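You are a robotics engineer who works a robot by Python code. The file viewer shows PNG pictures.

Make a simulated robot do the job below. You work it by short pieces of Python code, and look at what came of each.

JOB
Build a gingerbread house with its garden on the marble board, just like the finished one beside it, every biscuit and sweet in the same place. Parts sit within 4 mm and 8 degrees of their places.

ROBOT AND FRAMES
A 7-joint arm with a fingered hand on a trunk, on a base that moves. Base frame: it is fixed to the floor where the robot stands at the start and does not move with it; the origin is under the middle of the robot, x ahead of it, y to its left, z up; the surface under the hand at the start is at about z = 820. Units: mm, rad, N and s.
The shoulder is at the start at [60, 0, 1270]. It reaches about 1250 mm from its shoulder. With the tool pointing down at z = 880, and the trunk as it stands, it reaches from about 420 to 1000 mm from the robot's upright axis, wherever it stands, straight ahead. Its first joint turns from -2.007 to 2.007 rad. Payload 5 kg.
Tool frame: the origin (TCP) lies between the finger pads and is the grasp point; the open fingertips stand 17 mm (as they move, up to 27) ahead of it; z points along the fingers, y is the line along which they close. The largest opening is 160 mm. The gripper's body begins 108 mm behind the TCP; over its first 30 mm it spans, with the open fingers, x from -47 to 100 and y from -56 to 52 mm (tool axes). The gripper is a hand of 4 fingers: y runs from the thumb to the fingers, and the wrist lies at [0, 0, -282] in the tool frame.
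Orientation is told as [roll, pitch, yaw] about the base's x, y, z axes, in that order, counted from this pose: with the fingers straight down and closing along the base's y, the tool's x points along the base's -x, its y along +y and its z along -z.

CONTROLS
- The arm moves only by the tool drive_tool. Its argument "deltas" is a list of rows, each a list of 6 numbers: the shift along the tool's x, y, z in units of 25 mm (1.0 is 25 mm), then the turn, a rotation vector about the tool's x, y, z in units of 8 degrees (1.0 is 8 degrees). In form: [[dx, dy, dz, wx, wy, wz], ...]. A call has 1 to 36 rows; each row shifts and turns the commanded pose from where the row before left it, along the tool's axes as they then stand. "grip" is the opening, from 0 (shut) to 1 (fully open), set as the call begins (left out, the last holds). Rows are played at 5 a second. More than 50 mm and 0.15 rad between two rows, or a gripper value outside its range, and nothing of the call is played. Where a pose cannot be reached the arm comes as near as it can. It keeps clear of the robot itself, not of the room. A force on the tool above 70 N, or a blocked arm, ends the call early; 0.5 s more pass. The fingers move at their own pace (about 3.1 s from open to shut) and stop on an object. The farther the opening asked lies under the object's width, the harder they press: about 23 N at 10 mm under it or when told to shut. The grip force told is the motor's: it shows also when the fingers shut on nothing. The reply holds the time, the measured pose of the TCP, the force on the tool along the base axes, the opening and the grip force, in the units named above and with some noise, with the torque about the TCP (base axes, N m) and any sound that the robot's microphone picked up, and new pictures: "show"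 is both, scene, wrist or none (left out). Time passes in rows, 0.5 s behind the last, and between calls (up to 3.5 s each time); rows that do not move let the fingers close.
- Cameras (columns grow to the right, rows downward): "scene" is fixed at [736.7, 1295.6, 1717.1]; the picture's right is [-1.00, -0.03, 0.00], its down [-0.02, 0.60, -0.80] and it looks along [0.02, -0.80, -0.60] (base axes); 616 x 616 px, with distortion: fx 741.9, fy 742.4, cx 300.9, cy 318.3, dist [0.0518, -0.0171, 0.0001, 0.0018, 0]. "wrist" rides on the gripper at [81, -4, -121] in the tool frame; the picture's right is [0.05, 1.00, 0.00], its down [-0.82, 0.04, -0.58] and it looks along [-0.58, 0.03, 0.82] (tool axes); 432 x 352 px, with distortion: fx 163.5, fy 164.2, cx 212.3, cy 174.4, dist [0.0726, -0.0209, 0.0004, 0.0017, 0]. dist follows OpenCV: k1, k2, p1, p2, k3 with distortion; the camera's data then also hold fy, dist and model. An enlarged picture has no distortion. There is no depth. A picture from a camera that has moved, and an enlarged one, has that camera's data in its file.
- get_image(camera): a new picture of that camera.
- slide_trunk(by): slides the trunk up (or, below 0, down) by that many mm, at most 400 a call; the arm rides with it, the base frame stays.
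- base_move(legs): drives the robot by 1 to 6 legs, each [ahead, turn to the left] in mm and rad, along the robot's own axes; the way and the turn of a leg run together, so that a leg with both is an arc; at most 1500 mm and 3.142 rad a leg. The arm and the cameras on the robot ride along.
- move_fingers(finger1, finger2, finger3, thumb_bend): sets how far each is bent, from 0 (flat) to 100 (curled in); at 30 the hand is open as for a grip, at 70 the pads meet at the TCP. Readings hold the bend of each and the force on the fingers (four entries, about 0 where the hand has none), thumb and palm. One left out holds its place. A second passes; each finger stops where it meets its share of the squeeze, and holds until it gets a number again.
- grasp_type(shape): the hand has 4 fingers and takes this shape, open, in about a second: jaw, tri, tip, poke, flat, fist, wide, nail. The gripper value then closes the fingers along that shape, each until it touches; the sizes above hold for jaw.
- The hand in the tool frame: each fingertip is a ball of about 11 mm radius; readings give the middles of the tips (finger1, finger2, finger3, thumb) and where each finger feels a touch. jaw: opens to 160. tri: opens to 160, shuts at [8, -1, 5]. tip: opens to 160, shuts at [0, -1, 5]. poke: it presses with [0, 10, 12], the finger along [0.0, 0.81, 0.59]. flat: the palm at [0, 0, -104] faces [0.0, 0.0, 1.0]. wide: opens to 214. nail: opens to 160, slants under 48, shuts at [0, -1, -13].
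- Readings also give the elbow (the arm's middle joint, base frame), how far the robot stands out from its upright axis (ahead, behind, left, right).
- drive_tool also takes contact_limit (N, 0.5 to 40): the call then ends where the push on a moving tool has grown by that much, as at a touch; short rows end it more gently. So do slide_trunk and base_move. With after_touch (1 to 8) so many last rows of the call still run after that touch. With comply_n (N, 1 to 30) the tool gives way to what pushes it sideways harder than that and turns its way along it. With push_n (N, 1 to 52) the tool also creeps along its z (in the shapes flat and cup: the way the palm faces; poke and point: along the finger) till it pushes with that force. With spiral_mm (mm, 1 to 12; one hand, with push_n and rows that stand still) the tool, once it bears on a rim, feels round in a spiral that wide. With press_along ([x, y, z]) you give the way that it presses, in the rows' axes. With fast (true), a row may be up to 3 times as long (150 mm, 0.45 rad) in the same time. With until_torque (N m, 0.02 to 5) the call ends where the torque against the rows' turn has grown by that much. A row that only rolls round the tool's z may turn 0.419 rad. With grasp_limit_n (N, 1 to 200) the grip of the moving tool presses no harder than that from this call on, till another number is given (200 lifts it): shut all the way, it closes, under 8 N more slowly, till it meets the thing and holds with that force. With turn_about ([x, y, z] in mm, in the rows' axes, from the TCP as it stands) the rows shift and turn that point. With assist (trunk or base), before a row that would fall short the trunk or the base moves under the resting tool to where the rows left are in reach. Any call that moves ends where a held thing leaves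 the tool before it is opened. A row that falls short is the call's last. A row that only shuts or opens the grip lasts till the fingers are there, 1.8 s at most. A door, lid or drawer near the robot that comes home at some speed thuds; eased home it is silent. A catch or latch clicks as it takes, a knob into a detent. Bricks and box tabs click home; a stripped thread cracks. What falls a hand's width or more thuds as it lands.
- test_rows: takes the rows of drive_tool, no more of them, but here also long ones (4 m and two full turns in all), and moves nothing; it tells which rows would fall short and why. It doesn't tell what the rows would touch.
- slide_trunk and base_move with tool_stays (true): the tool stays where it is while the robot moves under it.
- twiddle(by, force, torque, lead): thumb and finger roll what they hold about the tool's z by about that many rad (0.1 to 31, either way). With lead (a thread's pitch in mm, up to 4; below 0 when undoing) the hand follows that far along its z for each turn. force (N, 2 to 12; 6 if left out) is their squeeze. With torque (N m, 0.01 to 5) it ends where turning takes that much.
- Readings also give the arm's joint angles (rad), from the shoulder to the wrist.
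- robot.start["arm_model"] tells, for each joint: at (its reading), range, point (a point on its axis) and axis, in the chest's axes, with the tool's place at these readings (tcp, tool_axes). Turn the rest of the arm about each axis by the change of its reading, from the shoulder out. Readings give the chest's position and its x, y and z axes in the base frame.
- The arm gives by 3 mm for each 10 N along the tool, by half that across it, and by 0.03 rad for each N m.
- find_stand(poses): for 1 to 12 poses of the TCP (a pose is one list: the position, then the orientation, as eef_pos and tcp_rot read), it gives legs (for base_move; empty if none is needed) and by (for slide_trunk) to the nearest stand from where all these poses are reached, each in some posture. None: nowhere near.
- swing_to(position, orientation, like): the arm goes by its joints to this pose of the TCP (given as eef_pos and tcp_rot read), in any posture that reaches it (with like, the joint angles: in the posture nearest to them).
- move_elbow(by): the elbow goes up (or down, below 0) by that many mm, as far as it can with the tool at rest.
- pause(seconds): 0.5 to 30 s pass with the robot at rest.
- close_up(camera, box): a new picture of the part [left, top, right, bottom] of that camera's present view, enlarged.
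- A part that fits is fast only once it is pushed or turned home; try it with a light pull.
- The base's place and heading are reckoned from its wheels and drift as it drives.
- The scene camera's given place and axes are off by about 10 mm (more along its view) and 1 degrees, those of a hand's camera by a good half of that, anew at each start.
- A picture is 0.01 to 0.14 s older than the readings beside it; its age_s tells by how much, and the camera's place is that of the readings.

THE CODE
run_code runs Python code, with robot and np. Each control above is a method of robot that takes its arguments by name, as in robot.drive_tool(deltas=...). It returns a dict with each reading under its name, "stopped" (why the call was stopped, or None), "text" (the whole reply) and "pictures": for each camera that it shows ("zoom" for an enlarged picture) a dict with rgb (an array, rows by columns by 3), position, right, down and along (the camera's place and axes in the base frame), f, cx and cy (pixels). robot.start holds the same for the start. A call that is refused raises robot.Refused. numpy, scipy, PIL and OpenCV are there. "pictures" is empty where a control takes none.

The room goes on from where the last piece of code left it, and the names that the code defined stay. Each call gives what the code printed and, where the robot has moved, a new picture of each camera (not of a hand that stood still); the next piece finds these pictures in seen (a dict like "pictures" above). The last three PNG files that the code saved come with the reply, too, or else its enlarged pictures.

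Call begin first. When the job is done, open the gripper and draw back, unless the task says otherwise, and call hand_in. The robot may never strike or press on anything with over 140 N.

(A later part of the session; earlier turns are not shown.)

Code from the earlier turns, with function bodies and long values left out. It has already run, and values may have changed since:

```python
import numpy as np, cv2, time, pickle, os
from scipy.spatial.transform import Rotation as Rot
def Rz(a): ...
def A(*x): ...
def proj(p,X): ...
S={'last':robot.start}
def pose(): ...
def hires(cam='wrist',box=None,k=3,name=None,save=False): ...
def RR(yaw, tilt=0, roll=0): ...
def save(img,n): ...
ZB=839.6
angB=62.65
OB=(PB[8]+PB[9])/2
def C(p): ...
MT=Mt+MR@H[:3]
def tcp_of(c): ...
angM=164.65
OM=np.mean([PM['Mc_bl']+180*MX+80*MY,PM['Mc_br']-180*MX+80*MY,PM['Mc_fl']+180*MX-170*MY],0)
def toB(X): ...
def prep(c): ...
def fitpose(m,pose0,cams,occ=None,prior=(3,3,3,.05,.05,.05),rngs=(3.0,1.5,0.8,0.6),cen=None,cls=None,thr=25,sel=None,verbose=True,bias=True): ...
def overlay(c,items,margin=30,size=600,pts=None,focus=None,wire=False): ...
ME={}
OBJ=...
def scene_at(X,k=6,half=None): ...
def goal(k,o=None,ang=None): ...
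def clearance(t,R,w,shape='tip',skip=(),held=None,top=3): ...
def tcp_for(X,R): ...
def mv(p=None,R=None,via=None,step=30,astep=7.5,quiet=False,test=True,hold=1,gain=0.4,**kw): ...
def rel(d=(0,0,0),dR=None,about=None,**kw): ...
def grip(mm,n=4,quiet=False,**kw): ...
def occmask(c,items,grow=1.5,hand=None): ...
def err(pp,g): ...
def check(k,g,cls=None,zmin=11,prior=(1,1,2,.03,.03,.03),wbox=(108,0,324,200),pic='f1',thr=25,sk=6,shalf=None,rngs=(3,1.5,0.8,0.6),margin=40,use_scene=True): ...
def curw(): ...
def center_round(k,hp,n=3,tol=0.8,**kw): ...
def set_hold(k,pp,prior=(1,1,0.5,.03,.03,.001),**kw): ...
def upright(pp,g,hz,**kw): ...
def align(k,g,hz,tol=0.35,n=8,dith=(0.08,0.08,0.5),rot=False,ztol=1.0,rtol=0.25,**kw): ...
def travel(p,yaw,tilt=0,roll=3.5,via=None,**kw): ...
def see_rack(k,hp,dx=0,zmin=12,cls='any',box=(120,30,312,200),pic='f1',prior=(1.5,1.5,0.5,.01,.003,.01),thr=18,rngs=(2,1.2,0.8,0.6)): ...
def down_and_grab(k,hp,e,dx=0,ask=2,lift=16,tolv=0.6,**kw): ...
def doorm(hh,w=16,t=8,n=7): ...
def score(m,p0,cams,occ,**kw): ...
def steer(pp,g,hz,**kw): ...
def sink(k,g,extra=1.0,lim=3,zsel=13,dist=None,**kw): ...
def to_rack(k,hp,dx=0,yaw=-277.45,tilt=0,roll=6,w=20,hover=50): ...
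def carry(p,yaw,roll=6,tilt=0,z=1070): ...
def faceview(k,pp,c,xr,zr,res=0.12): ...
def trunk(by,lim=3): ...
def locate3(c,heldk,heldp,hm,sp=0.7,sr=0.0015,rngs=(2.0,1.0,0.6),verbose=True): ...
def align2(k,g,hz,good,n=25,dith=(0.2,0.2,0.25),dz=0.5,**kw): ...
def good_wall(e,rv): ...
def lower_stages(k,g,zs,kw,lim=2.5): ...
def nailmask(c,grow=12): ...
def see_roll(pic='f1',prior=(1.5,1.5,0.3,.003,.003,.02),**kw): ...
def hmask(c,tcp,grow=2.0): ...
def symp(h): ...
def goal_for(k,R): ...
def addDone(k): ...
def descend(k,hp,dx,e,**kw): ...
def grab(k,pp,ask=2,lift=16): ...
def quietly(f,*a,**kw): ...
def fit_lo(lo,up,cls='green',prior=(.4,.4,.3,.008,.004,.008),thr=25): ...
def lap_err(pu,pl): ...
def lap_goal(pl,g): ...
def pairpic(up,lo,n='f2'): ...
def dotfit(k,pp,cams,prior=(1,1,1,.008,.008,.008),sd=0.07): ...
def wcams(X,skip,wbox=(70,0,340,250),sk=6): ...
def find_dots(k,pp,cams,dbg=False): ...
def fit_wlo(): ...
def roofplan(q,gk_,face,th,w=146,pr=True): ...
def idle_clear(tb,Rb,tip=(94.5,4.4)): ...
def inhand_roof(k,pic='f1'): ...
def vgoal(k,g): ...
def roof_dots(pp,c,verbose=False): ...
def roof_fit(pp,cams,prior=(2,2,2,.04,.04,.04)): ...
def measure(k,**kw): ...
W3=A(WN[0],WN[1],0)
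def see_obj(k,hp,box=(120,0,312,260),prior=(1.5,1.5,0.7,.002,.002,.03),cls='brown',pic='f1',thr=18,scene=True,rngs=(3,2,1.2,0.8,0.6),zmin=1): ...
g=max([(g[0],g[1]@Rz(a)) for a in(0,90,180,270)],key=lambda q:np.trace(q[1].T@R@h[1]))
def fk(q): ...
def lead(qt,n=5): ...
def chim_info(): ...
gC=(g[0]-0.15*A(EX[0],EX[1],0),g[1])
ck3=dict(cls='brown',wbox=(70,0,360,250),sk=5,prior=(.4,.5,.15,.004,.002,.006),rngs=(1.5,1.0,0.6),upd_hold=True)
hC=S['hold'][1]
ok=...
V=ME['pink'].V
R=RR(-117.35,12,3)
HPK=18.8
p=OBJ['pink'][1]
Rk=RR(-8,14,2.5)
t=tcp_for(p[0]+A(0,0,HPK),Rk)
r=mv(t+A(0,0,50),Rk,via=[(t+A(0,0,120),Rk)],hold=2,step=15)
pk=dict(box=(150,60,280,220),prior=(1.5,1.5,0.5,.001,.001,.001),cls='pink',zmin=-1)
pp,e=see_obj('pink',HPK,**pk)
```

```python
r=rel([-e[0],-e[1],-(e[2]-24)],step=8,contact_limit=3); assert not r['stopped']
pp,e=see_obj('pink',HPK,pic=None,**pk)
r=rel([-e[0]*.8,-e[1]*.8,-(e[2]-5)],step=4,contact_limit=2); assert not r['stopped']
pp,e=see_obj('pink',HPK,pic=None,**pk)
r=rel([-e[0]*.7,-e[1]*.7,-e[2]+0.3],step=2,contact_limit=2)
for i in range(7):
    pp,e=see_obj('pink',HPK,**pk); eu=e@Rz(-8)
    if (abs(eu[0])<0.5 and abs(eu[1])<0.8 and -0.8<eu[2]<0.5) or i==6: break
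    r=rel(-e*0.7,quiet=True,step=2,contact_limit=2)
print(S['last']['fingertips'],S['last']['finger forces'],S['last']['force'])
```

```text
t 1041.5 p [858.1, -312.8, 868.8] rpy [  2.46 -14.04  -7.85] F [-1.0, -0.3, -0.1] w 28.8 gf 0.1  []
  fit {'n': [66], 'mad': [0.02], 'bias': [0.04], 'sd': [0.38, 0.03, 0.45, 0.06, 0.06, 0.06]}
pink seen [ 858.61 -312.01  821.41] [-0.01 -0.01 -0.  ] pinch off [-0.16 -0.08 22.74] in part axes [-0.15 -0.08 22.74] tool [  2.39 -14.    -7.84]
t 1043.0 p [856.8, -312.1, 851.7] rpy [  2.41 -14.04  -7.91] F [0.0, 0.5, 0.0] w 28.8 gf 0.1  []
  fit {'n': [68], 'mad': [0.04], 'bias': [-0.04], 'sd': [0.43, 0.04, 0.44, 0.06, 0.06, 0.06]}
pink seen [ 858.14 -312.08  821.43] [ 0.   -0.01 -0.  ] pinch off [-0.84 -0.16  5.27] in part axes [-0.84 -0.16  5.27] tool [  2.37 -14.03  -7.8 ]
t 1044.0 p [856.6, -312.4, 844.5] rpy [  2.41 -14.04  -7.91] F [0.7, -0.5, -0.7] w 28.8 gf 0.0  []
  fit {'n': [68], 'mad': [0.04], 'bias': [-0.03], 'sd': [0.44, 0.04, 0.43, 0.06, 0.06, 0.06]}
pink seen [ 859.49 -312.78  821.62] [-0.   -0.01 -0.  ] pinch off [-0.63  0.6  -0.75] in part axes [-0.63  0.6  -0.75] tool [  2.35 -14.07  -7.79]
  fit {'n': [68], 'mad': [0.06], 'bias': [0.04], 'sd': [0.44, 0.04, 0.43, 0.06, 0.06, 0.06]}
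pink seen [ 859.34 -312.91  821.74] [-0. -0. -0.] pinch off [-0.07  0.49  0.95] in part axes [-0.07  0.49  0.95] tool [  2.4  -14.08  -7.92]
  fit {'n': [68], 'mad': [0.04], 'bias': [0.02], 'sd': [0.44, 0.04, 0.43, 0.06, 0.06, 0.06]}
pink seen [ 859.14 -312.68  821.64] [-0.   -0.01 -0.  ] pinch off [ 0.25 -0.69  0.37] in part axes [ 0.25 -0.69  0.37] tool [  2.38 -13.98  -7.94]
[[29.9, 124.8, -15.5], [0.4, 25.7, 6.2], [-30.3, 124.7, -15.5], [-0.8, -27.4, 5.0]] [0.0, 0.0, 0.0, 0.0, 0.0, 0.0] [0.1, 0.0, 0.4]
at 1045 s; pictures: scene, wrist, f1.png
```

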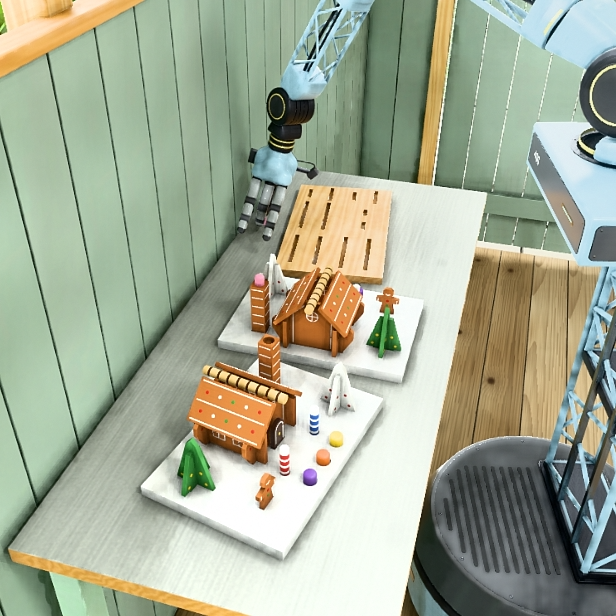

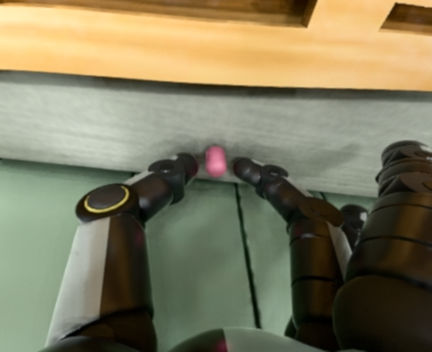

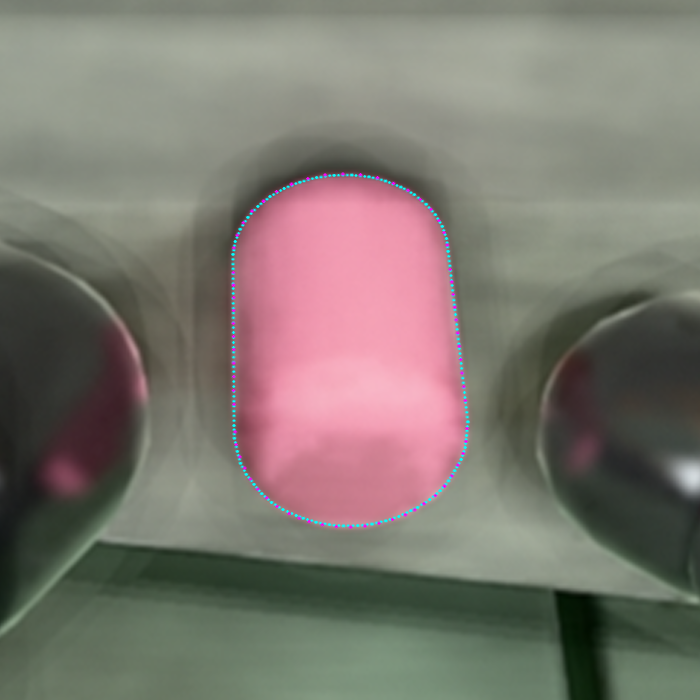

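```python
r=trunk(-1.0,lim=2)
pp,e=see_obj('pink',HPK,**pk)
r=grip(0,n=8,grasp_limit_n=10); print(r['finger forces'],r.get('touch'),r['bend'],r['fingertips'],r.get('mean force'))
pp=set_hold('pink',pp,cls='pink')
r=rel([0,0,20],step=4,hold=2); print(r['finger forces'],r.get('touch'))
t,Rt=pose(); h=S['hold'][1]; pp=set_hold('pink',(t+Rt@h[0],Rt@h[1]),cls='pink',prior=(.7,.7,.5,.04,.04,.001))
```

```text
t 1045.8 p [860.0, -313.5, 844.1] rpy [  2.41 -14.04  -7.91] F [-0.2, 0.0, -1.2] w 28.8 gf 0.0  []
   chest 1327.3 -> 1327.3 [0.796, 1.133, 0.154, 1.531, 0.117, 0.309, -2.3]
  fit {'n': [68], 'mad': [0.03], 'bias': [-0.05], 'sd': [0.44, 0.04, 0.43, 0.06, 0.06, 0.06]}
pink seen [ 858.46 -313.19  821.44] [-0.   -0.01 -0.  ] pinch off [ 0.99 -0.72 -1.67] in part axes [ 0.99 -0.72 -1.67] tool [  2.36 -14.02  -7.98]
t 1048.4 p [860.0, -313.5, 844.3] rpy [  2.41 -14.04  -7.91] F [0.0, -0.4, -0.5] w 13.7 gf 9.6  []
[0.0, 9.8, 0.1, 0.1, 9.6, 0.1] [None, [1.1, 10.1, 5.3], None, [1.3, -7.8, 3.5]] [26.0, 67.0, 26.0, 67.0] [[29.9, 95.1, 5.6], [-0.7, 18.1, 6.6], [-29.8, 96.0, 3.6], [0.5, -17.9, 3.8]] [-0.07, 0.22, 0.06]
  fit {'n': [38], 'mad': [0.04], 'bias': [0.04], 'sd': [0.49, 0.2, 0.42, 0.78, 1.35, 0.06]}
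hold [ 5.03  0.04 21.38] [0.009 0.026 1.   ]
t 1049.9 p [859.0, -314.1, 863.5] rpy [  2.41 -14.04  -7.91] F [0.5, 0.2, 0.2] w 13.7 gf 10.0  []
[0.0, 9.7, 0.1, 0.0, 9.5, 0.0] [None, [0.5, 9.9, 4.6], None, [1.4, -8.6, 4.1]]
  fit {'n': [39], 'mad': [0.04], 'bias': [0.03], 'sd': [0.45, 0.18, 0.38, 0.73, 1.56, 0.06]}
hold [ 4.72  0.05 22.21] [0.033 0.033 0.999]
at 1050 s; pictures: scene, wrist, f1.png
```

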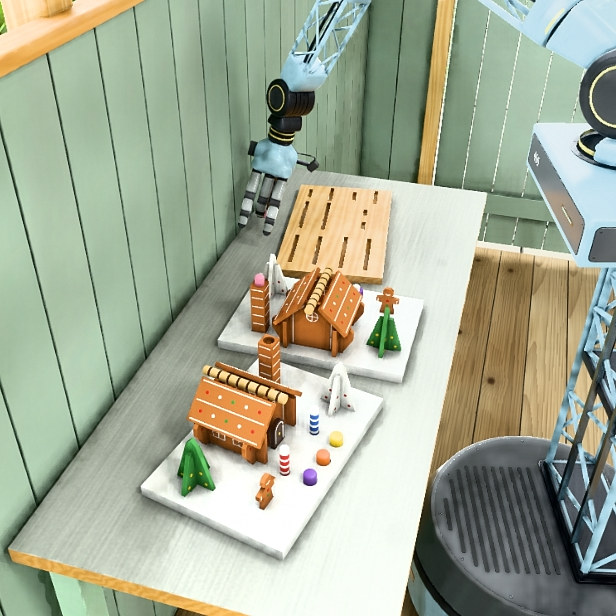

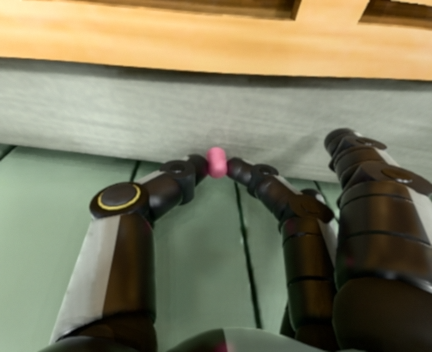

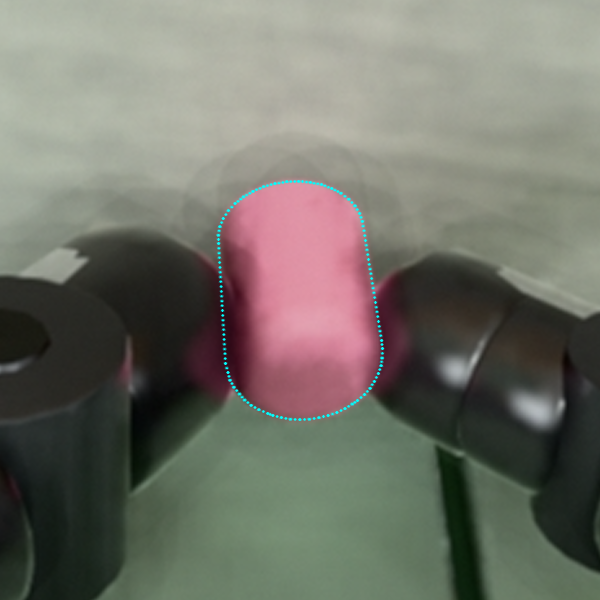

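```python
p0=S['cmd'][0]; mv(p0+A(0,0,200)-40*W3,via=[(p0+A(0,0,100)-10*W3,S['cmd'][1])],step=15,quiet=True)
h=S['hold'][1]; pc=OBJ['chim'][1]; top=pc[0]+pc[1]@A(0,0,114); print(toB(top))
Rb=RR(-117.35,14,2.5); gp=(top,np.eye(3)); tb=top-Rb@h[0]
travel([830,50,1070],-60,8,2.5,step=20,astep=5)
travel([tb[0],tb[1],1060],-117.35,14,2.5,step=20,astep=5)
r=mv(tb+A(0,0,25),Rb,hold=2,step=12); print(r['finger forces'],r['joint angles'])
pk2=dict(cls='pink',wbox=(70,0,360,250),sk=6,prior=(1,1,1,.04,.04,.001),rngs=(2,1.2,0.8,0.6))
pp=measure('pink',**pk2); print(((pp[0]-top)@Rz(angB)).round(2),(pp[1][:,2]@Rz(angB)).round(3))
def fit_hole(pc,cams):
    """centre of the chimney's top face from its outline, in the same pictures"""
    t,R=S['tcpv']; occ=[occmask(c,[(ME['pink'],OBJ['pink'][1])]+[(ME[OBJ[q][0]],OBJ[q][1]) for q in('rL','roll','rR')],1.5,hmask(c,(t,R),1.5)) for c in cams]
    p=fitpose(ME['chim'],pc,cams,occ=occ,prior=(.3,.3,.2,.005,.005,.005),cls='brown',sel=lambda P:P[:,2]>30,rngs=(1.5,1,.6),verbose=False)
    OBJ['chim'][1]=p; tp=p[0]+p[1]@A(0,0,114); print('  chimney top',toB(tp).round(2),S['fitinfo']['n'],S['fitinfo']['mad']); return tp
def holepic(tp,n='f2'):
    ims=[]
    for c in S['cams']:
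        im=c['rgb'].copy()
        for a in np.linspace(0,6.283,60):
            u=proj(c,tp+9.6*A(np.cos(a),np.sin(a),0)); cv2.circle(im,(int(round(u[0])),int(round(u[1]))),0,(0,255,255),-1)
        u=proj(c,tp+A(0,0,12)); w=int(34*c['f']/((tp-c['position'])@c['along'])); ims.append(cv2.resize(im[max(0,int(u[1])-w):int(u[1])+w,max(0,int(u[0])-w):int(u[0])+w],(700,700),interpolation=cv2.INTER_CUBIC))
    save(np.hstack(ims),n)
top=fit_hole(OBJ['chim'][1],S['cams']); holepic(top)
```

```text
[-111.73427043  -20.20942989  104.96256819]
t 1057.4 p [828.9, 50.5, 1067.6] rpy [  2.46  -8.19 -59.99] F [0.6, 0.2, -0.9] w 13.6 gf 9.7  []
   joints [-0.225, 0.599, -0.414, 2.068, 0.353, 0.414, -0.963] elbow [549.6, 200.1, 1715.7]
t 1060.9 p [810.8, 315.2, 1059.7] rpy [   2.35  -14.15 -117.4 ] F [-0.1, 1.0, -0.2] w 13.6 gf 10.0  []
   joints [-1.005, 0.873, -0.846, 1.878, 0.557, 0.846, 0.365] elbow [481.5, 469.6, 1626.2]
t 1062.7 p [807.6, 315.1, 993.4] rpy [   2.69  -13.81 -117.34] F [0.4, 0.0, 0.2] w 13.6 gf 10.1  []
[0.0, 9.7, 0.0, 0.0, 9.5, 0.0] [-0.951, 0.953, -0.763, 1.881, 0.627, 0.745, 0.333]
  loc3 n 36 0 mad [0.03] e [ 0.59 -0.33 -0.05] [-0.7 -1.1  0.1] b [0.09 0.  ]
  fit {'n': [8, 8], 'mad': [0.05, 0.08], 'bias': [-0.06, 0.0], 'sd': [0.4, 0.62, 0.47, 1.87, 1.36, 0.06]}
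  in hand [ 4.96 -0.04 21.81] change [ 0.24 -0.09 -0.4 ] [-0.32  0.37  0.1 ]
[ 1.75  1.1  25.68] [-0.039 -0.028  0.999]
  chimney top [-111.46  -19.99  105.22] [129, 117] [0.06, 0.03]
at 1063 s; pictures: scene, wrist, f1.png, f2.png
```

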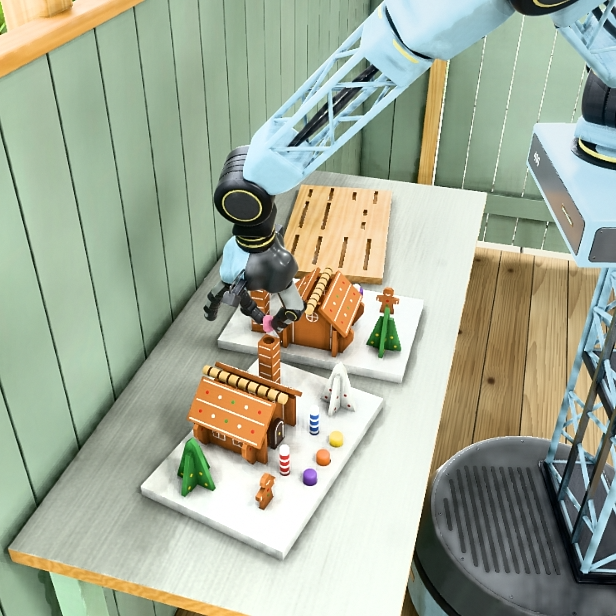

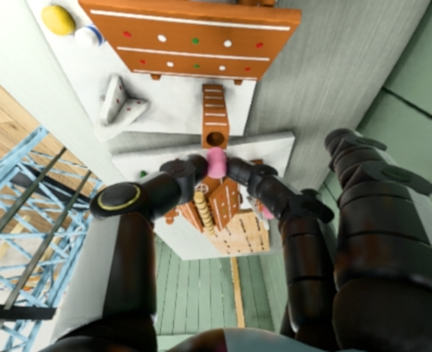

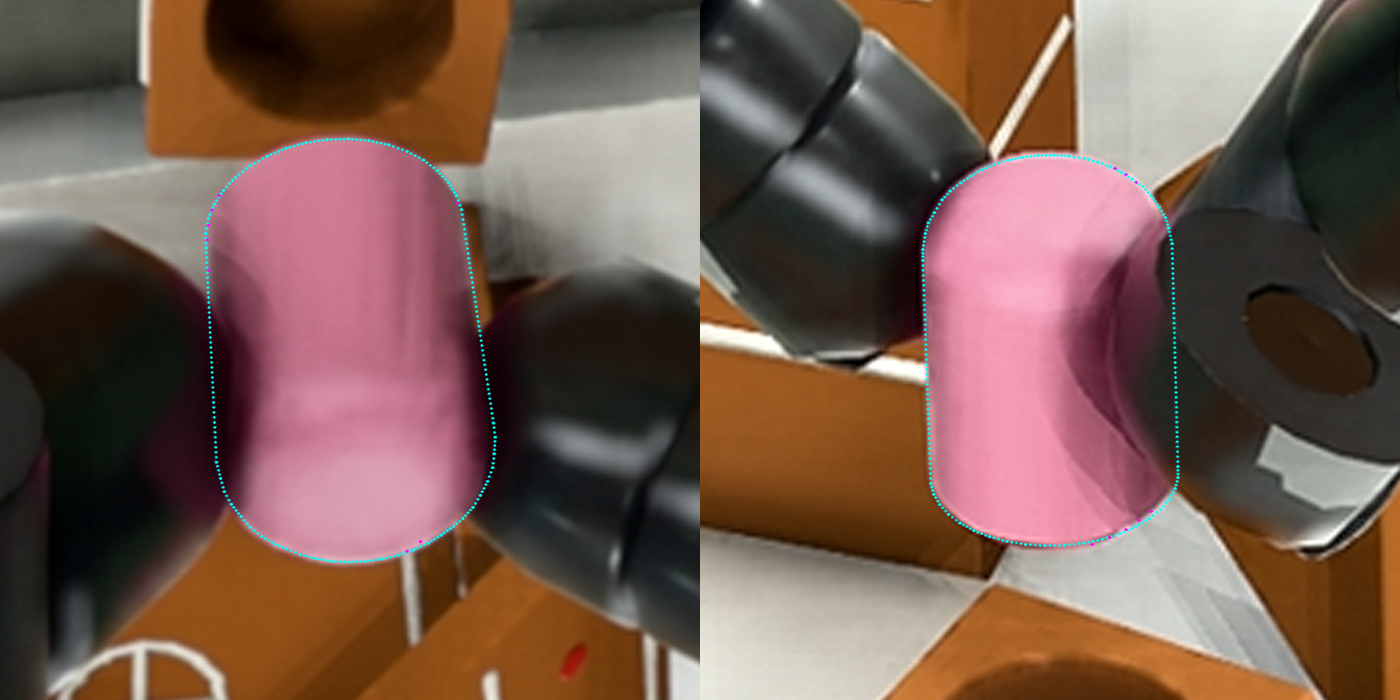

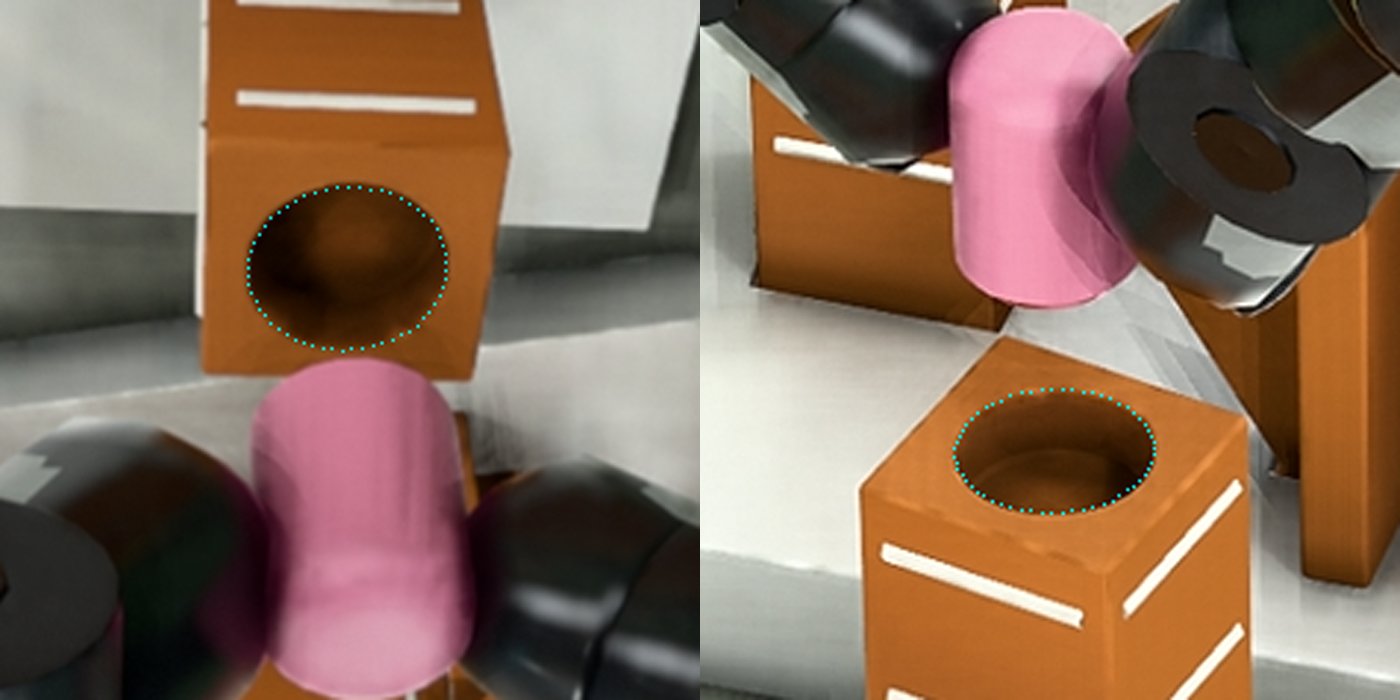

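```python
def meas_pink(prior=(.6,.6,.6,.03,.03,.001),pic='f1'):
    cw=prep(C(hires('wrist',[70,0,360,250],k=4))); t,Rt=tcp_of(cw); h=S['hold'][1]
    cw=quietly(locate3,cw,None,None,hmask(cw,(t,Rt))); t,Rt=tcp_of(cw); p0=(t+Rt@h[0],Rt@h[1])
    cams=[cw,prep(scene_at(p0[0]-A(0,0,15),k=6))]; S['cams']=cams; S['tcpv']=(t,Rt)
    zr=(OBJ['chim'][1][0][2]+114)-p0[0][2]
    pp=fitpose(ME['pink'],p0,cams,occ=[hmask(c,(t,Rt),0.5) for c in cams],prior=prior,cls='any',thr=25,rngs=(1.5,1.0,0.6),verbose=False,sel=lambda P:P[:,2]>zr-0.01 if zr>0 else P[:,2]>-1)
    fi=dict(S['fitinfo']); OBJ['pink'][1]=pp; S['hold']=('pink',(Rt.T@(pp[0]-t),Rt.T@pp[1]))
    if pic: save(np.hstack([overlay(c,[(ME['pink'],pp)],margin=60,size=700,pts=d[1]) for c,d in zip(cams,S['fitdata'])]),pic)
    S['fitinfo']=fi; print('  hold',S['hold'][1][0].round(2),fi['n'],fi['mad'],fi['bias']); return pp
measure2=measure
def measure(k,**kw): return meas_pink(**kw) if k=='pink' else measure2(k,**kw)
pp=measure('pink',prior=(1,1,1,.04,.04,.001)); top=fit_hole(OBJ['chim'][1],S['cams']); gp=(top,pp[1].copy()); gp=(top,Rot.from_rotvec(np.cross(pp[1][:,2],[0,0,1])).as_matrix()@pp[1])
print(err(pp,gp))
upright(pp,gp,6)
pp=measure('pink'); top=fit_hole(OBJ['chim'][1],S['cams']); gp=(top,gp[1]); print(err(pp,gp)); holepic(top)
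```

```text
hold [ 4.99 -0.   21.53] [35, 35] [0.04, 0.1] [0.12, 0.07]
  chimney top [-111.35  -19.93  105.3 ] [129, 135] [0.05, 0.03]
(array([ 1.45092629,  0.7990367 , 25.61346255]), array([ 8.93211183e-01, -1.59021145e+00, -4.18023125e-16]))
t 1063.7 p [808.8, 314.4, 972.9] rpy [   3.38  -15.53 -117.63] F [0.7, -0.2, 0.0] w 13.6 gf 9.6  []
  hold [ 5.15 -0.04 21.31] [38, 34] [0.05, 0.06] [0.1, -0.01]
  chimney top [-111.53  -20.07  105.21] [116, 108] [0.05, 0.03]
(array([-0.03231763,  0.67494828,  6.03922072]), array([ 0.26942149, -0.13934744, -0.17599766]))
at 1064 s; pictures: scene, wrist, f1.png, f2.png
```

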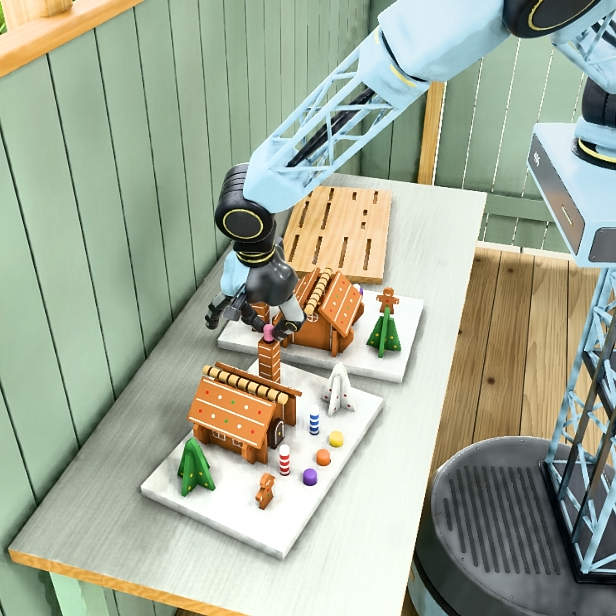

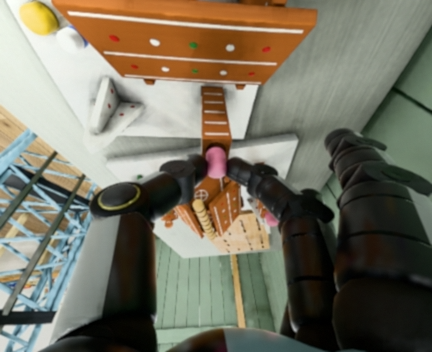

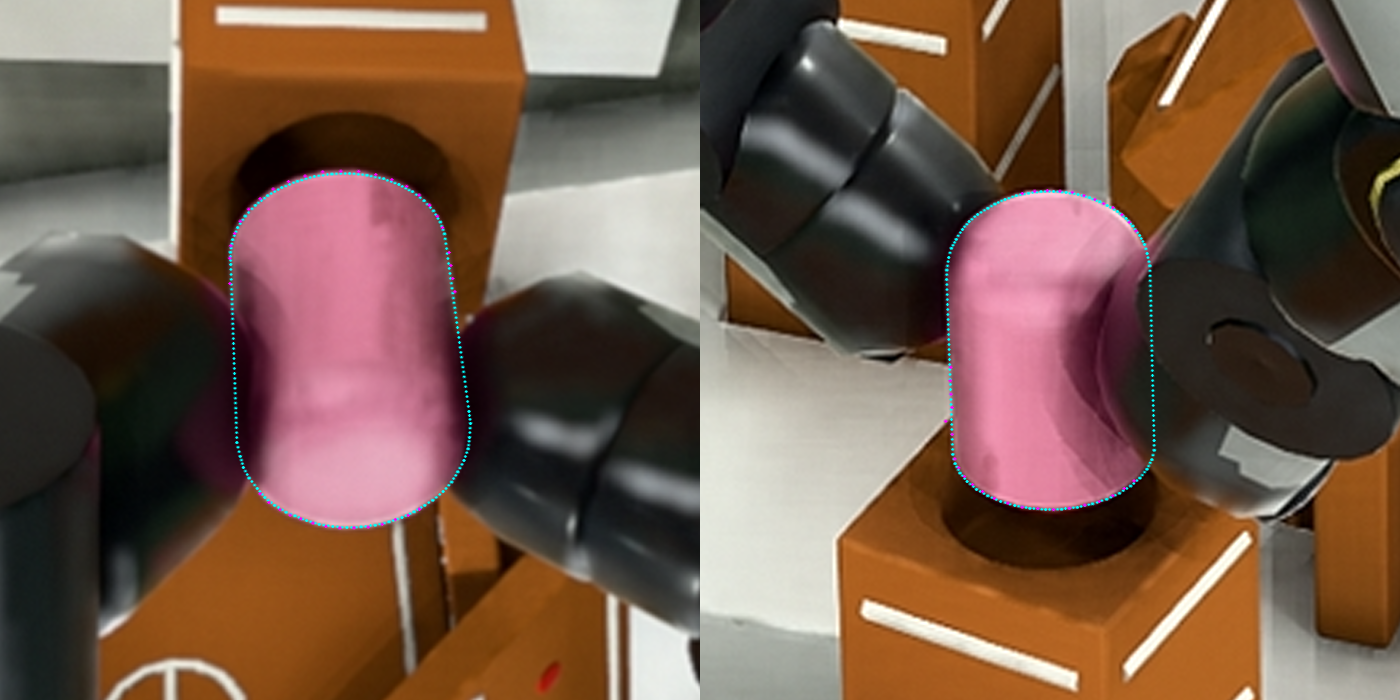

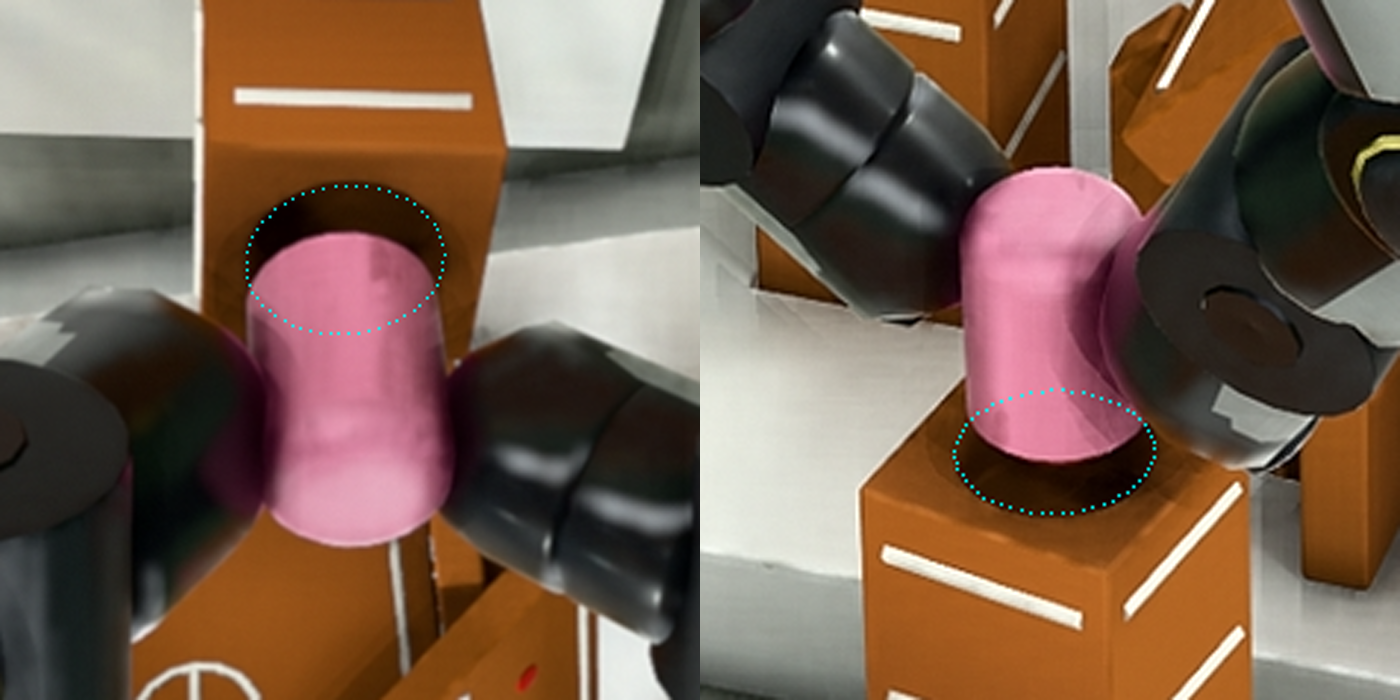

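```python
pp,ok=align2('pink',gp,2.3,lambda e,rv: np.hypot(e[0],e[1])<0.35 and e[2]>0.8,n=20,dith=(0.1,0.1,0.3),dz=0.3)
top=fit_hole(OBJ['chim'][1],S['cams']); gp=(top,gp[1]); print(err(pp,gp))
if ok:
    pp,e,r=lower_stages('pink',gp,[-2.4],{},lim=1.5); print(r['force'],r['finger forces'],r.get('touch'))
    top=fit_hole(OBJ['chim'][1],S['cams'])
holepic(top)
```

```text
pink err [0.01, 0.69, 6.07] rot [0.29, -0.18, -0.18] [0.06, 0.06] [38, 34] 
pink err [-0.77, 0.13, 2.06] rot [-0.19, 0.91, 0.32] [0.04, 0.03] [38, 34] 
pink err [0.28, 0.37, 1.96] rot [0.02, 0.36, -0.11] [0.04, 0.03] [38, 34] 
pink err [-0.46, -0.79, 2.16] rot [-0.54, 0.99, -0.16] [0.06, 0.06] [38, 35] 
pink err [0.41, 0.01, 2.98] rot [-0.52, -0.22, 0.4] [0.06, 0.09] [38, 35] 
pink err [0.39, -0.16, 3.03] rot [-0.27, -0.31, -0.13] [0.04, 0.05] [38, 35] 
pink err [-0.59, -1.11, 2.06] rot [-0.32, 0.54, 0.05] [0.06, 0.04] [37, 34] 
pink err [-0.32, -0.75, 2.03] rot [-0.13, 0.32, 0.06] [0.04, 0.03] [38, 34] 
pink err [-0.39, -0.82, 1.93] rot [-0.15, 0.19, 0.06] [0.05, 0.03] [38, 34] 
pink err [0.31, -0.72, 2.11] rot [0.11, -0.27, -0.41] [0.04, 0.04] [38, 35] 
pink err [-0.05, 0.19, 1.9] rot [0.13, -0.23, -0.39] [0.04, 0.03] [38, 34] OK
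  hold [ 4.920e+00 -2.000e-02  2.157e+01] [38, 34] [0.04, 0.03] [0.13, 0.01]
  chimney top [-111.77  -20.23  105.1 ] [127, 104] [0.05, 0.03]
(array([0.18480308, 0.34685773, 2.01312691]), array([ 0.13300249, -0.23202079, -0.39496024]))
t 1070.6 p [806.5, 313.8, 963.9] rpy [   3.21  -14.55 -117.86] F [0.1, 0.1, -0.2] w 13.6 gf 9.9  []
   chest 1327.6 -> 1322.1 [-0.953, 1.0, -0.754, 1.871, 0.653, 0.724, 0.335]
   -> pink [ 0.51  0.93 -2.16] [ 0.18 -0.84 -0.32] [0.04, 0.05] [18, 16] hold [ 5.42 -0.03 21.07]
[0.1, 0.1, -0.2] [0.0, 9.6, 0.1, 0.0, 9.5, 0.0] [None, [0.6, 10.9, 4.6], None, [0.4, -7.8, 4.3]]
  chimney top [-111.42  -19.91  105.16] [122, 98] [0.01, 0.04]
at 1071 s; pictures: scene, wrist, f1.png, f2.png
```

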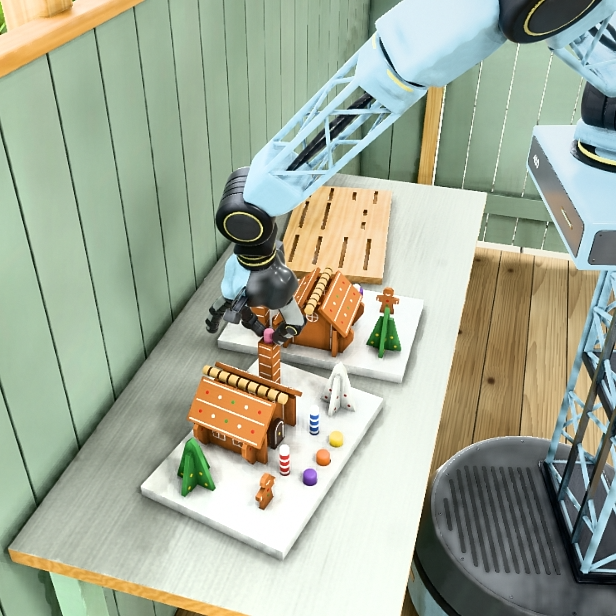

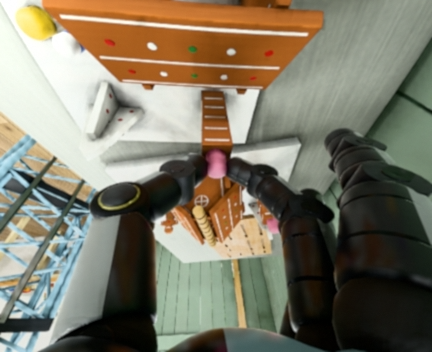

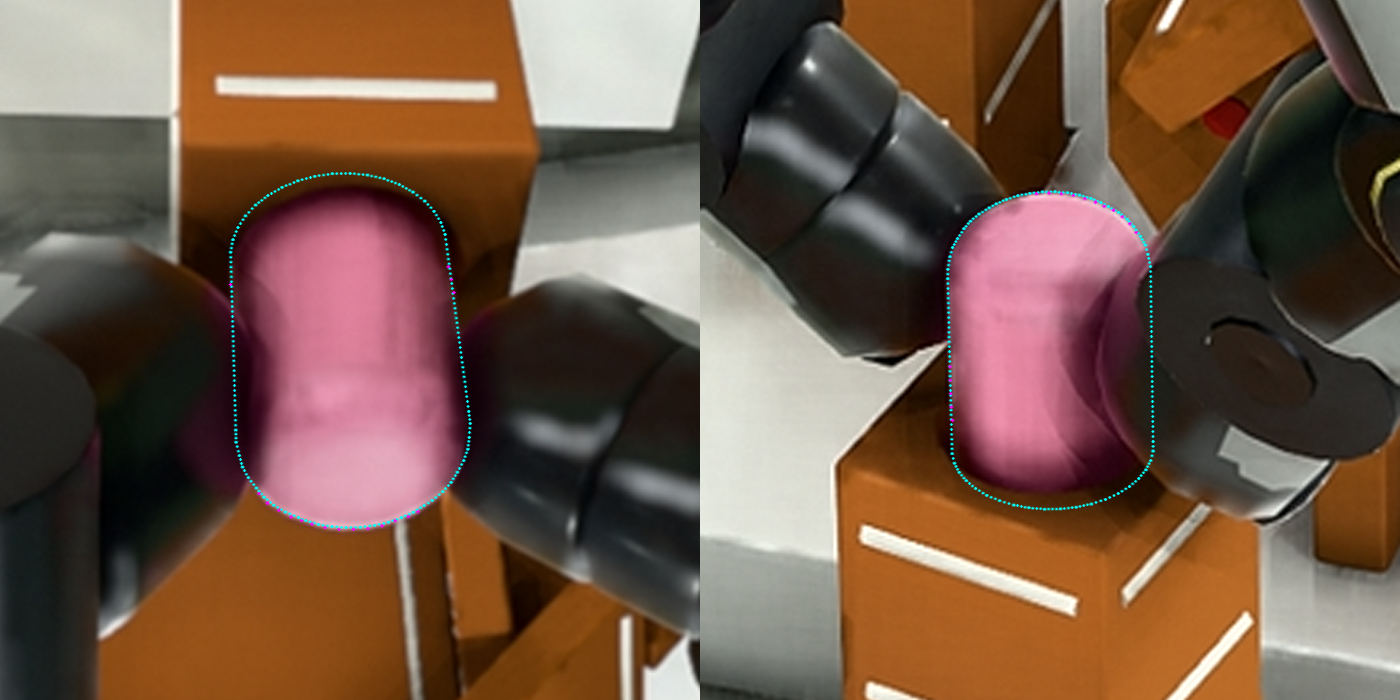

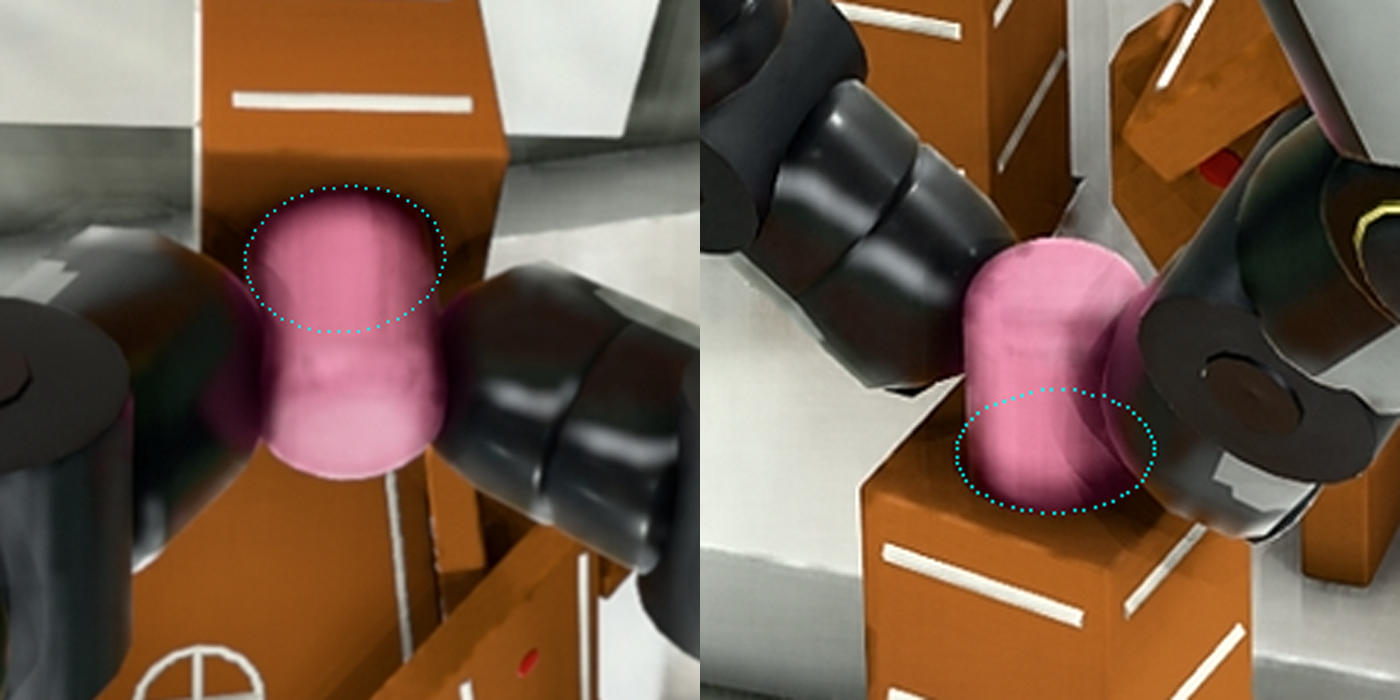

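```python
r=grip(32,n=5); print(r['finger forces']); S['hold']=None
r=trunk(50,lim=3); addDone('pink')
cams=wcams(top,[],wbox=(70,0,360,250),sk=6); t,Rt=S['tcpv']
p0=(top-A(0,0,6),np.eye(3))
pp=fitpose(ME['pink'],p0,cams,occ=[hmask(c,(t,Rt),0.5) for c in cams],prior=(.6,.6,2,.03,.03,.001),cls='any',thr=25,rngs=(2.5,1.5,1.0,0.6),sel=lambda P:P[:,2]>9); OBJ['pink'][1]=pp
print('pink',toB(pp[0]).round(2),pp[1][:,2].round(3)); top=fit_hole(OBJ['chim'][1],cams)
save(np.hstack([overlay(c,[(ME['pink'],pp)],margin=100,size=700) for c in cams]),'f1')
```

```text
t 1072.7 p [806.7, 313.5, 963.7] rpy [   3.21  -14.67 -117.86] F [0.9, 0.1, -0.7] w 30.8 gf 0.1  []
[0.0, 0.1, 0.0, 0.1, 0.0, 0.0]
t 1076.7 p [807.3, 311.4, 1014.0] rpy [   3.21  -14.55 -117.86] F [-0.2, 0.5, -0.6] w 30.8 gf 0.0  []
   chest 1322.2 -> 1369.3 [-0.953, 0.997, -0.757, 1.871, 0.649, 0.726, 0.337]
  loc3 n 37 0 mad [0.03] e [-0.31  0.37  0.11] [0.5 0.4 0.1] b [0.02 0.  ]
  fit {'n': [37, 36], 'mad': [0.02, 0.02], 'bias': [0.05, 0.02], 'sd': [0.06, 0.15, 0.15, 1.36, 0.62, 0.06]}
pink [-111.77  -20.     99.17] [ 0.001 -0.001  1.   ]
  chimney top [-111.61  -20.1   105.14] [144, 118] [0.04, 0.03]
at 1077 s; pictures: scene, wrist, f1.png
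```

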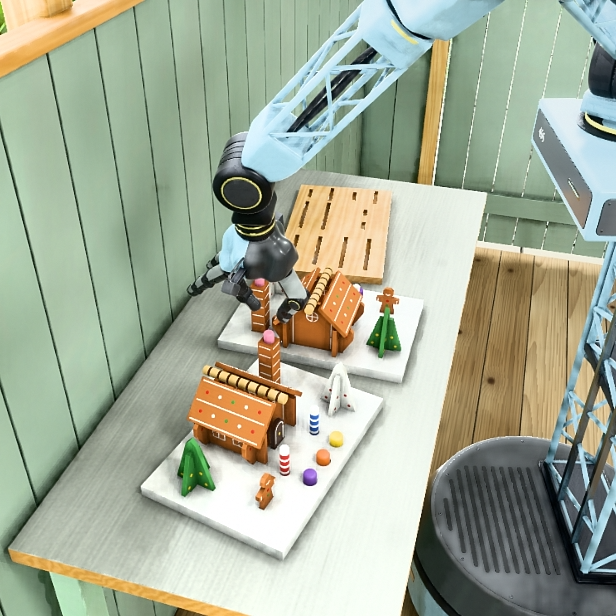

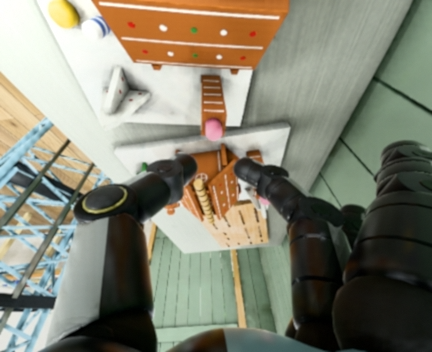

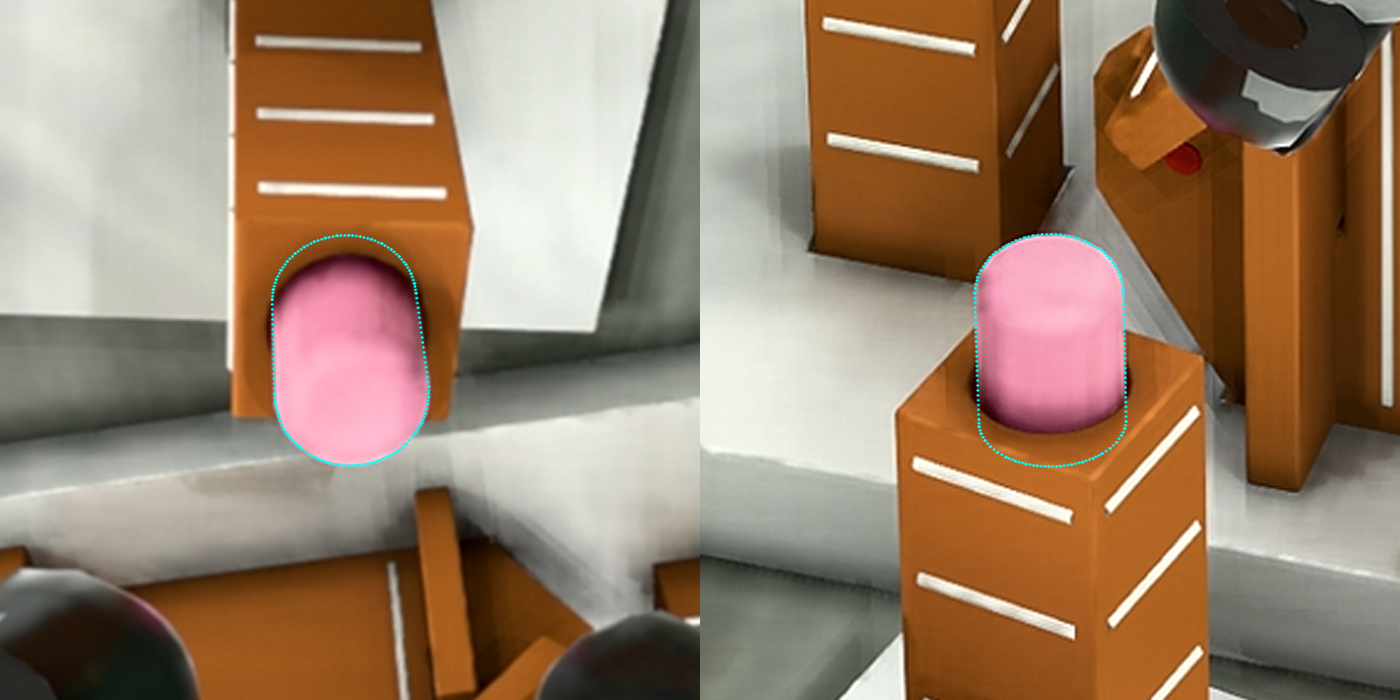

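```python
mv(S['cmd'][0]+A(0,0,60),quiet=True); r=grip(160,n=2,grasp_limit_n=200,quiet=True)
print(OM,angM,OB,angB,S['last']['chest position'])
VIEWS={}
def view(name,o,ang,dyaw,camxy,z=1075):
    yaw=ang+dyaw; R=RR(yaw,0,0); X=A(o[0],o[1],0)+Rz(ang)@A(camxy[0],camxy[1],0); off=R@MT; t=A(X[0]-off[0],X[1]-off[1],z)
    print(name,t.round(0),clearance(t,R,160,top=2))
    assert clearance(t,R,160,top=1)[0][0]>35
    travel(t,yaw,0,0,hold=2); VIEWS[name]=prep(C(hires('wrist',[50,0,380,200],k=4)))
view('B1',OB,angB,-130,(45,75))
view('M1',OM,angM,-130,(45,75))
def crop(c,o,ang):
    P=np.array([A(o[0],o[1],ZB)+Rz(ang)@A(x,y,z) for x in(-165,165) for y in(-70,160) for z in(0,60)]); u=np.array([proj(c,p) for p in P]); return u
save(np.vstack([VIEWS['B1']['rgb'],cv2.resize(VIEWS['M1']['rgb'],VIEWS['B1']['rgb'].shape[1::-1])]),'f1')
```

```text
[722.16114731 151.30219867 839.6       ] 164.65 [842.33675113 420.83175397 839.6       ] 62.65 [176.7, 151.8, 1369.7]
B1 [ 834.  425. 1075.] [(113.8, 'rR', 6), (116.3, 'roll', 6)]
t 1082.4 p [834.7, 424.9, 1073.9] rpy [-2.900e-01 -6.000e-02 -6.704e+01] F [0.1, 0.5, 0.2] w 160.0 gf 0.1  []
   joints [-0.775, 0.784, -0.445, 1.819, 0.515, 0.66, -0.382] elbow [525.6, 400.2, 1699.2]
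M1 [ 720.  143. 1075.] [(113.4, 'MrR', 6), (116.7, 'Mroll', 6)]
t 1086.0 p [720.1, 142.2, 1076.0] rpy [-0.11  0.   34.55] F [-0.7, 0.6, -0.6] w 160.0 gf 0.1  []
   joints [0.037, 0.536, 0.037, 2.278, -0.061, 0.328, -2.133] elbow [530.2, 140.1, 1780.1]
at 1086 s; pictures: scene, wrist, f1.png
```

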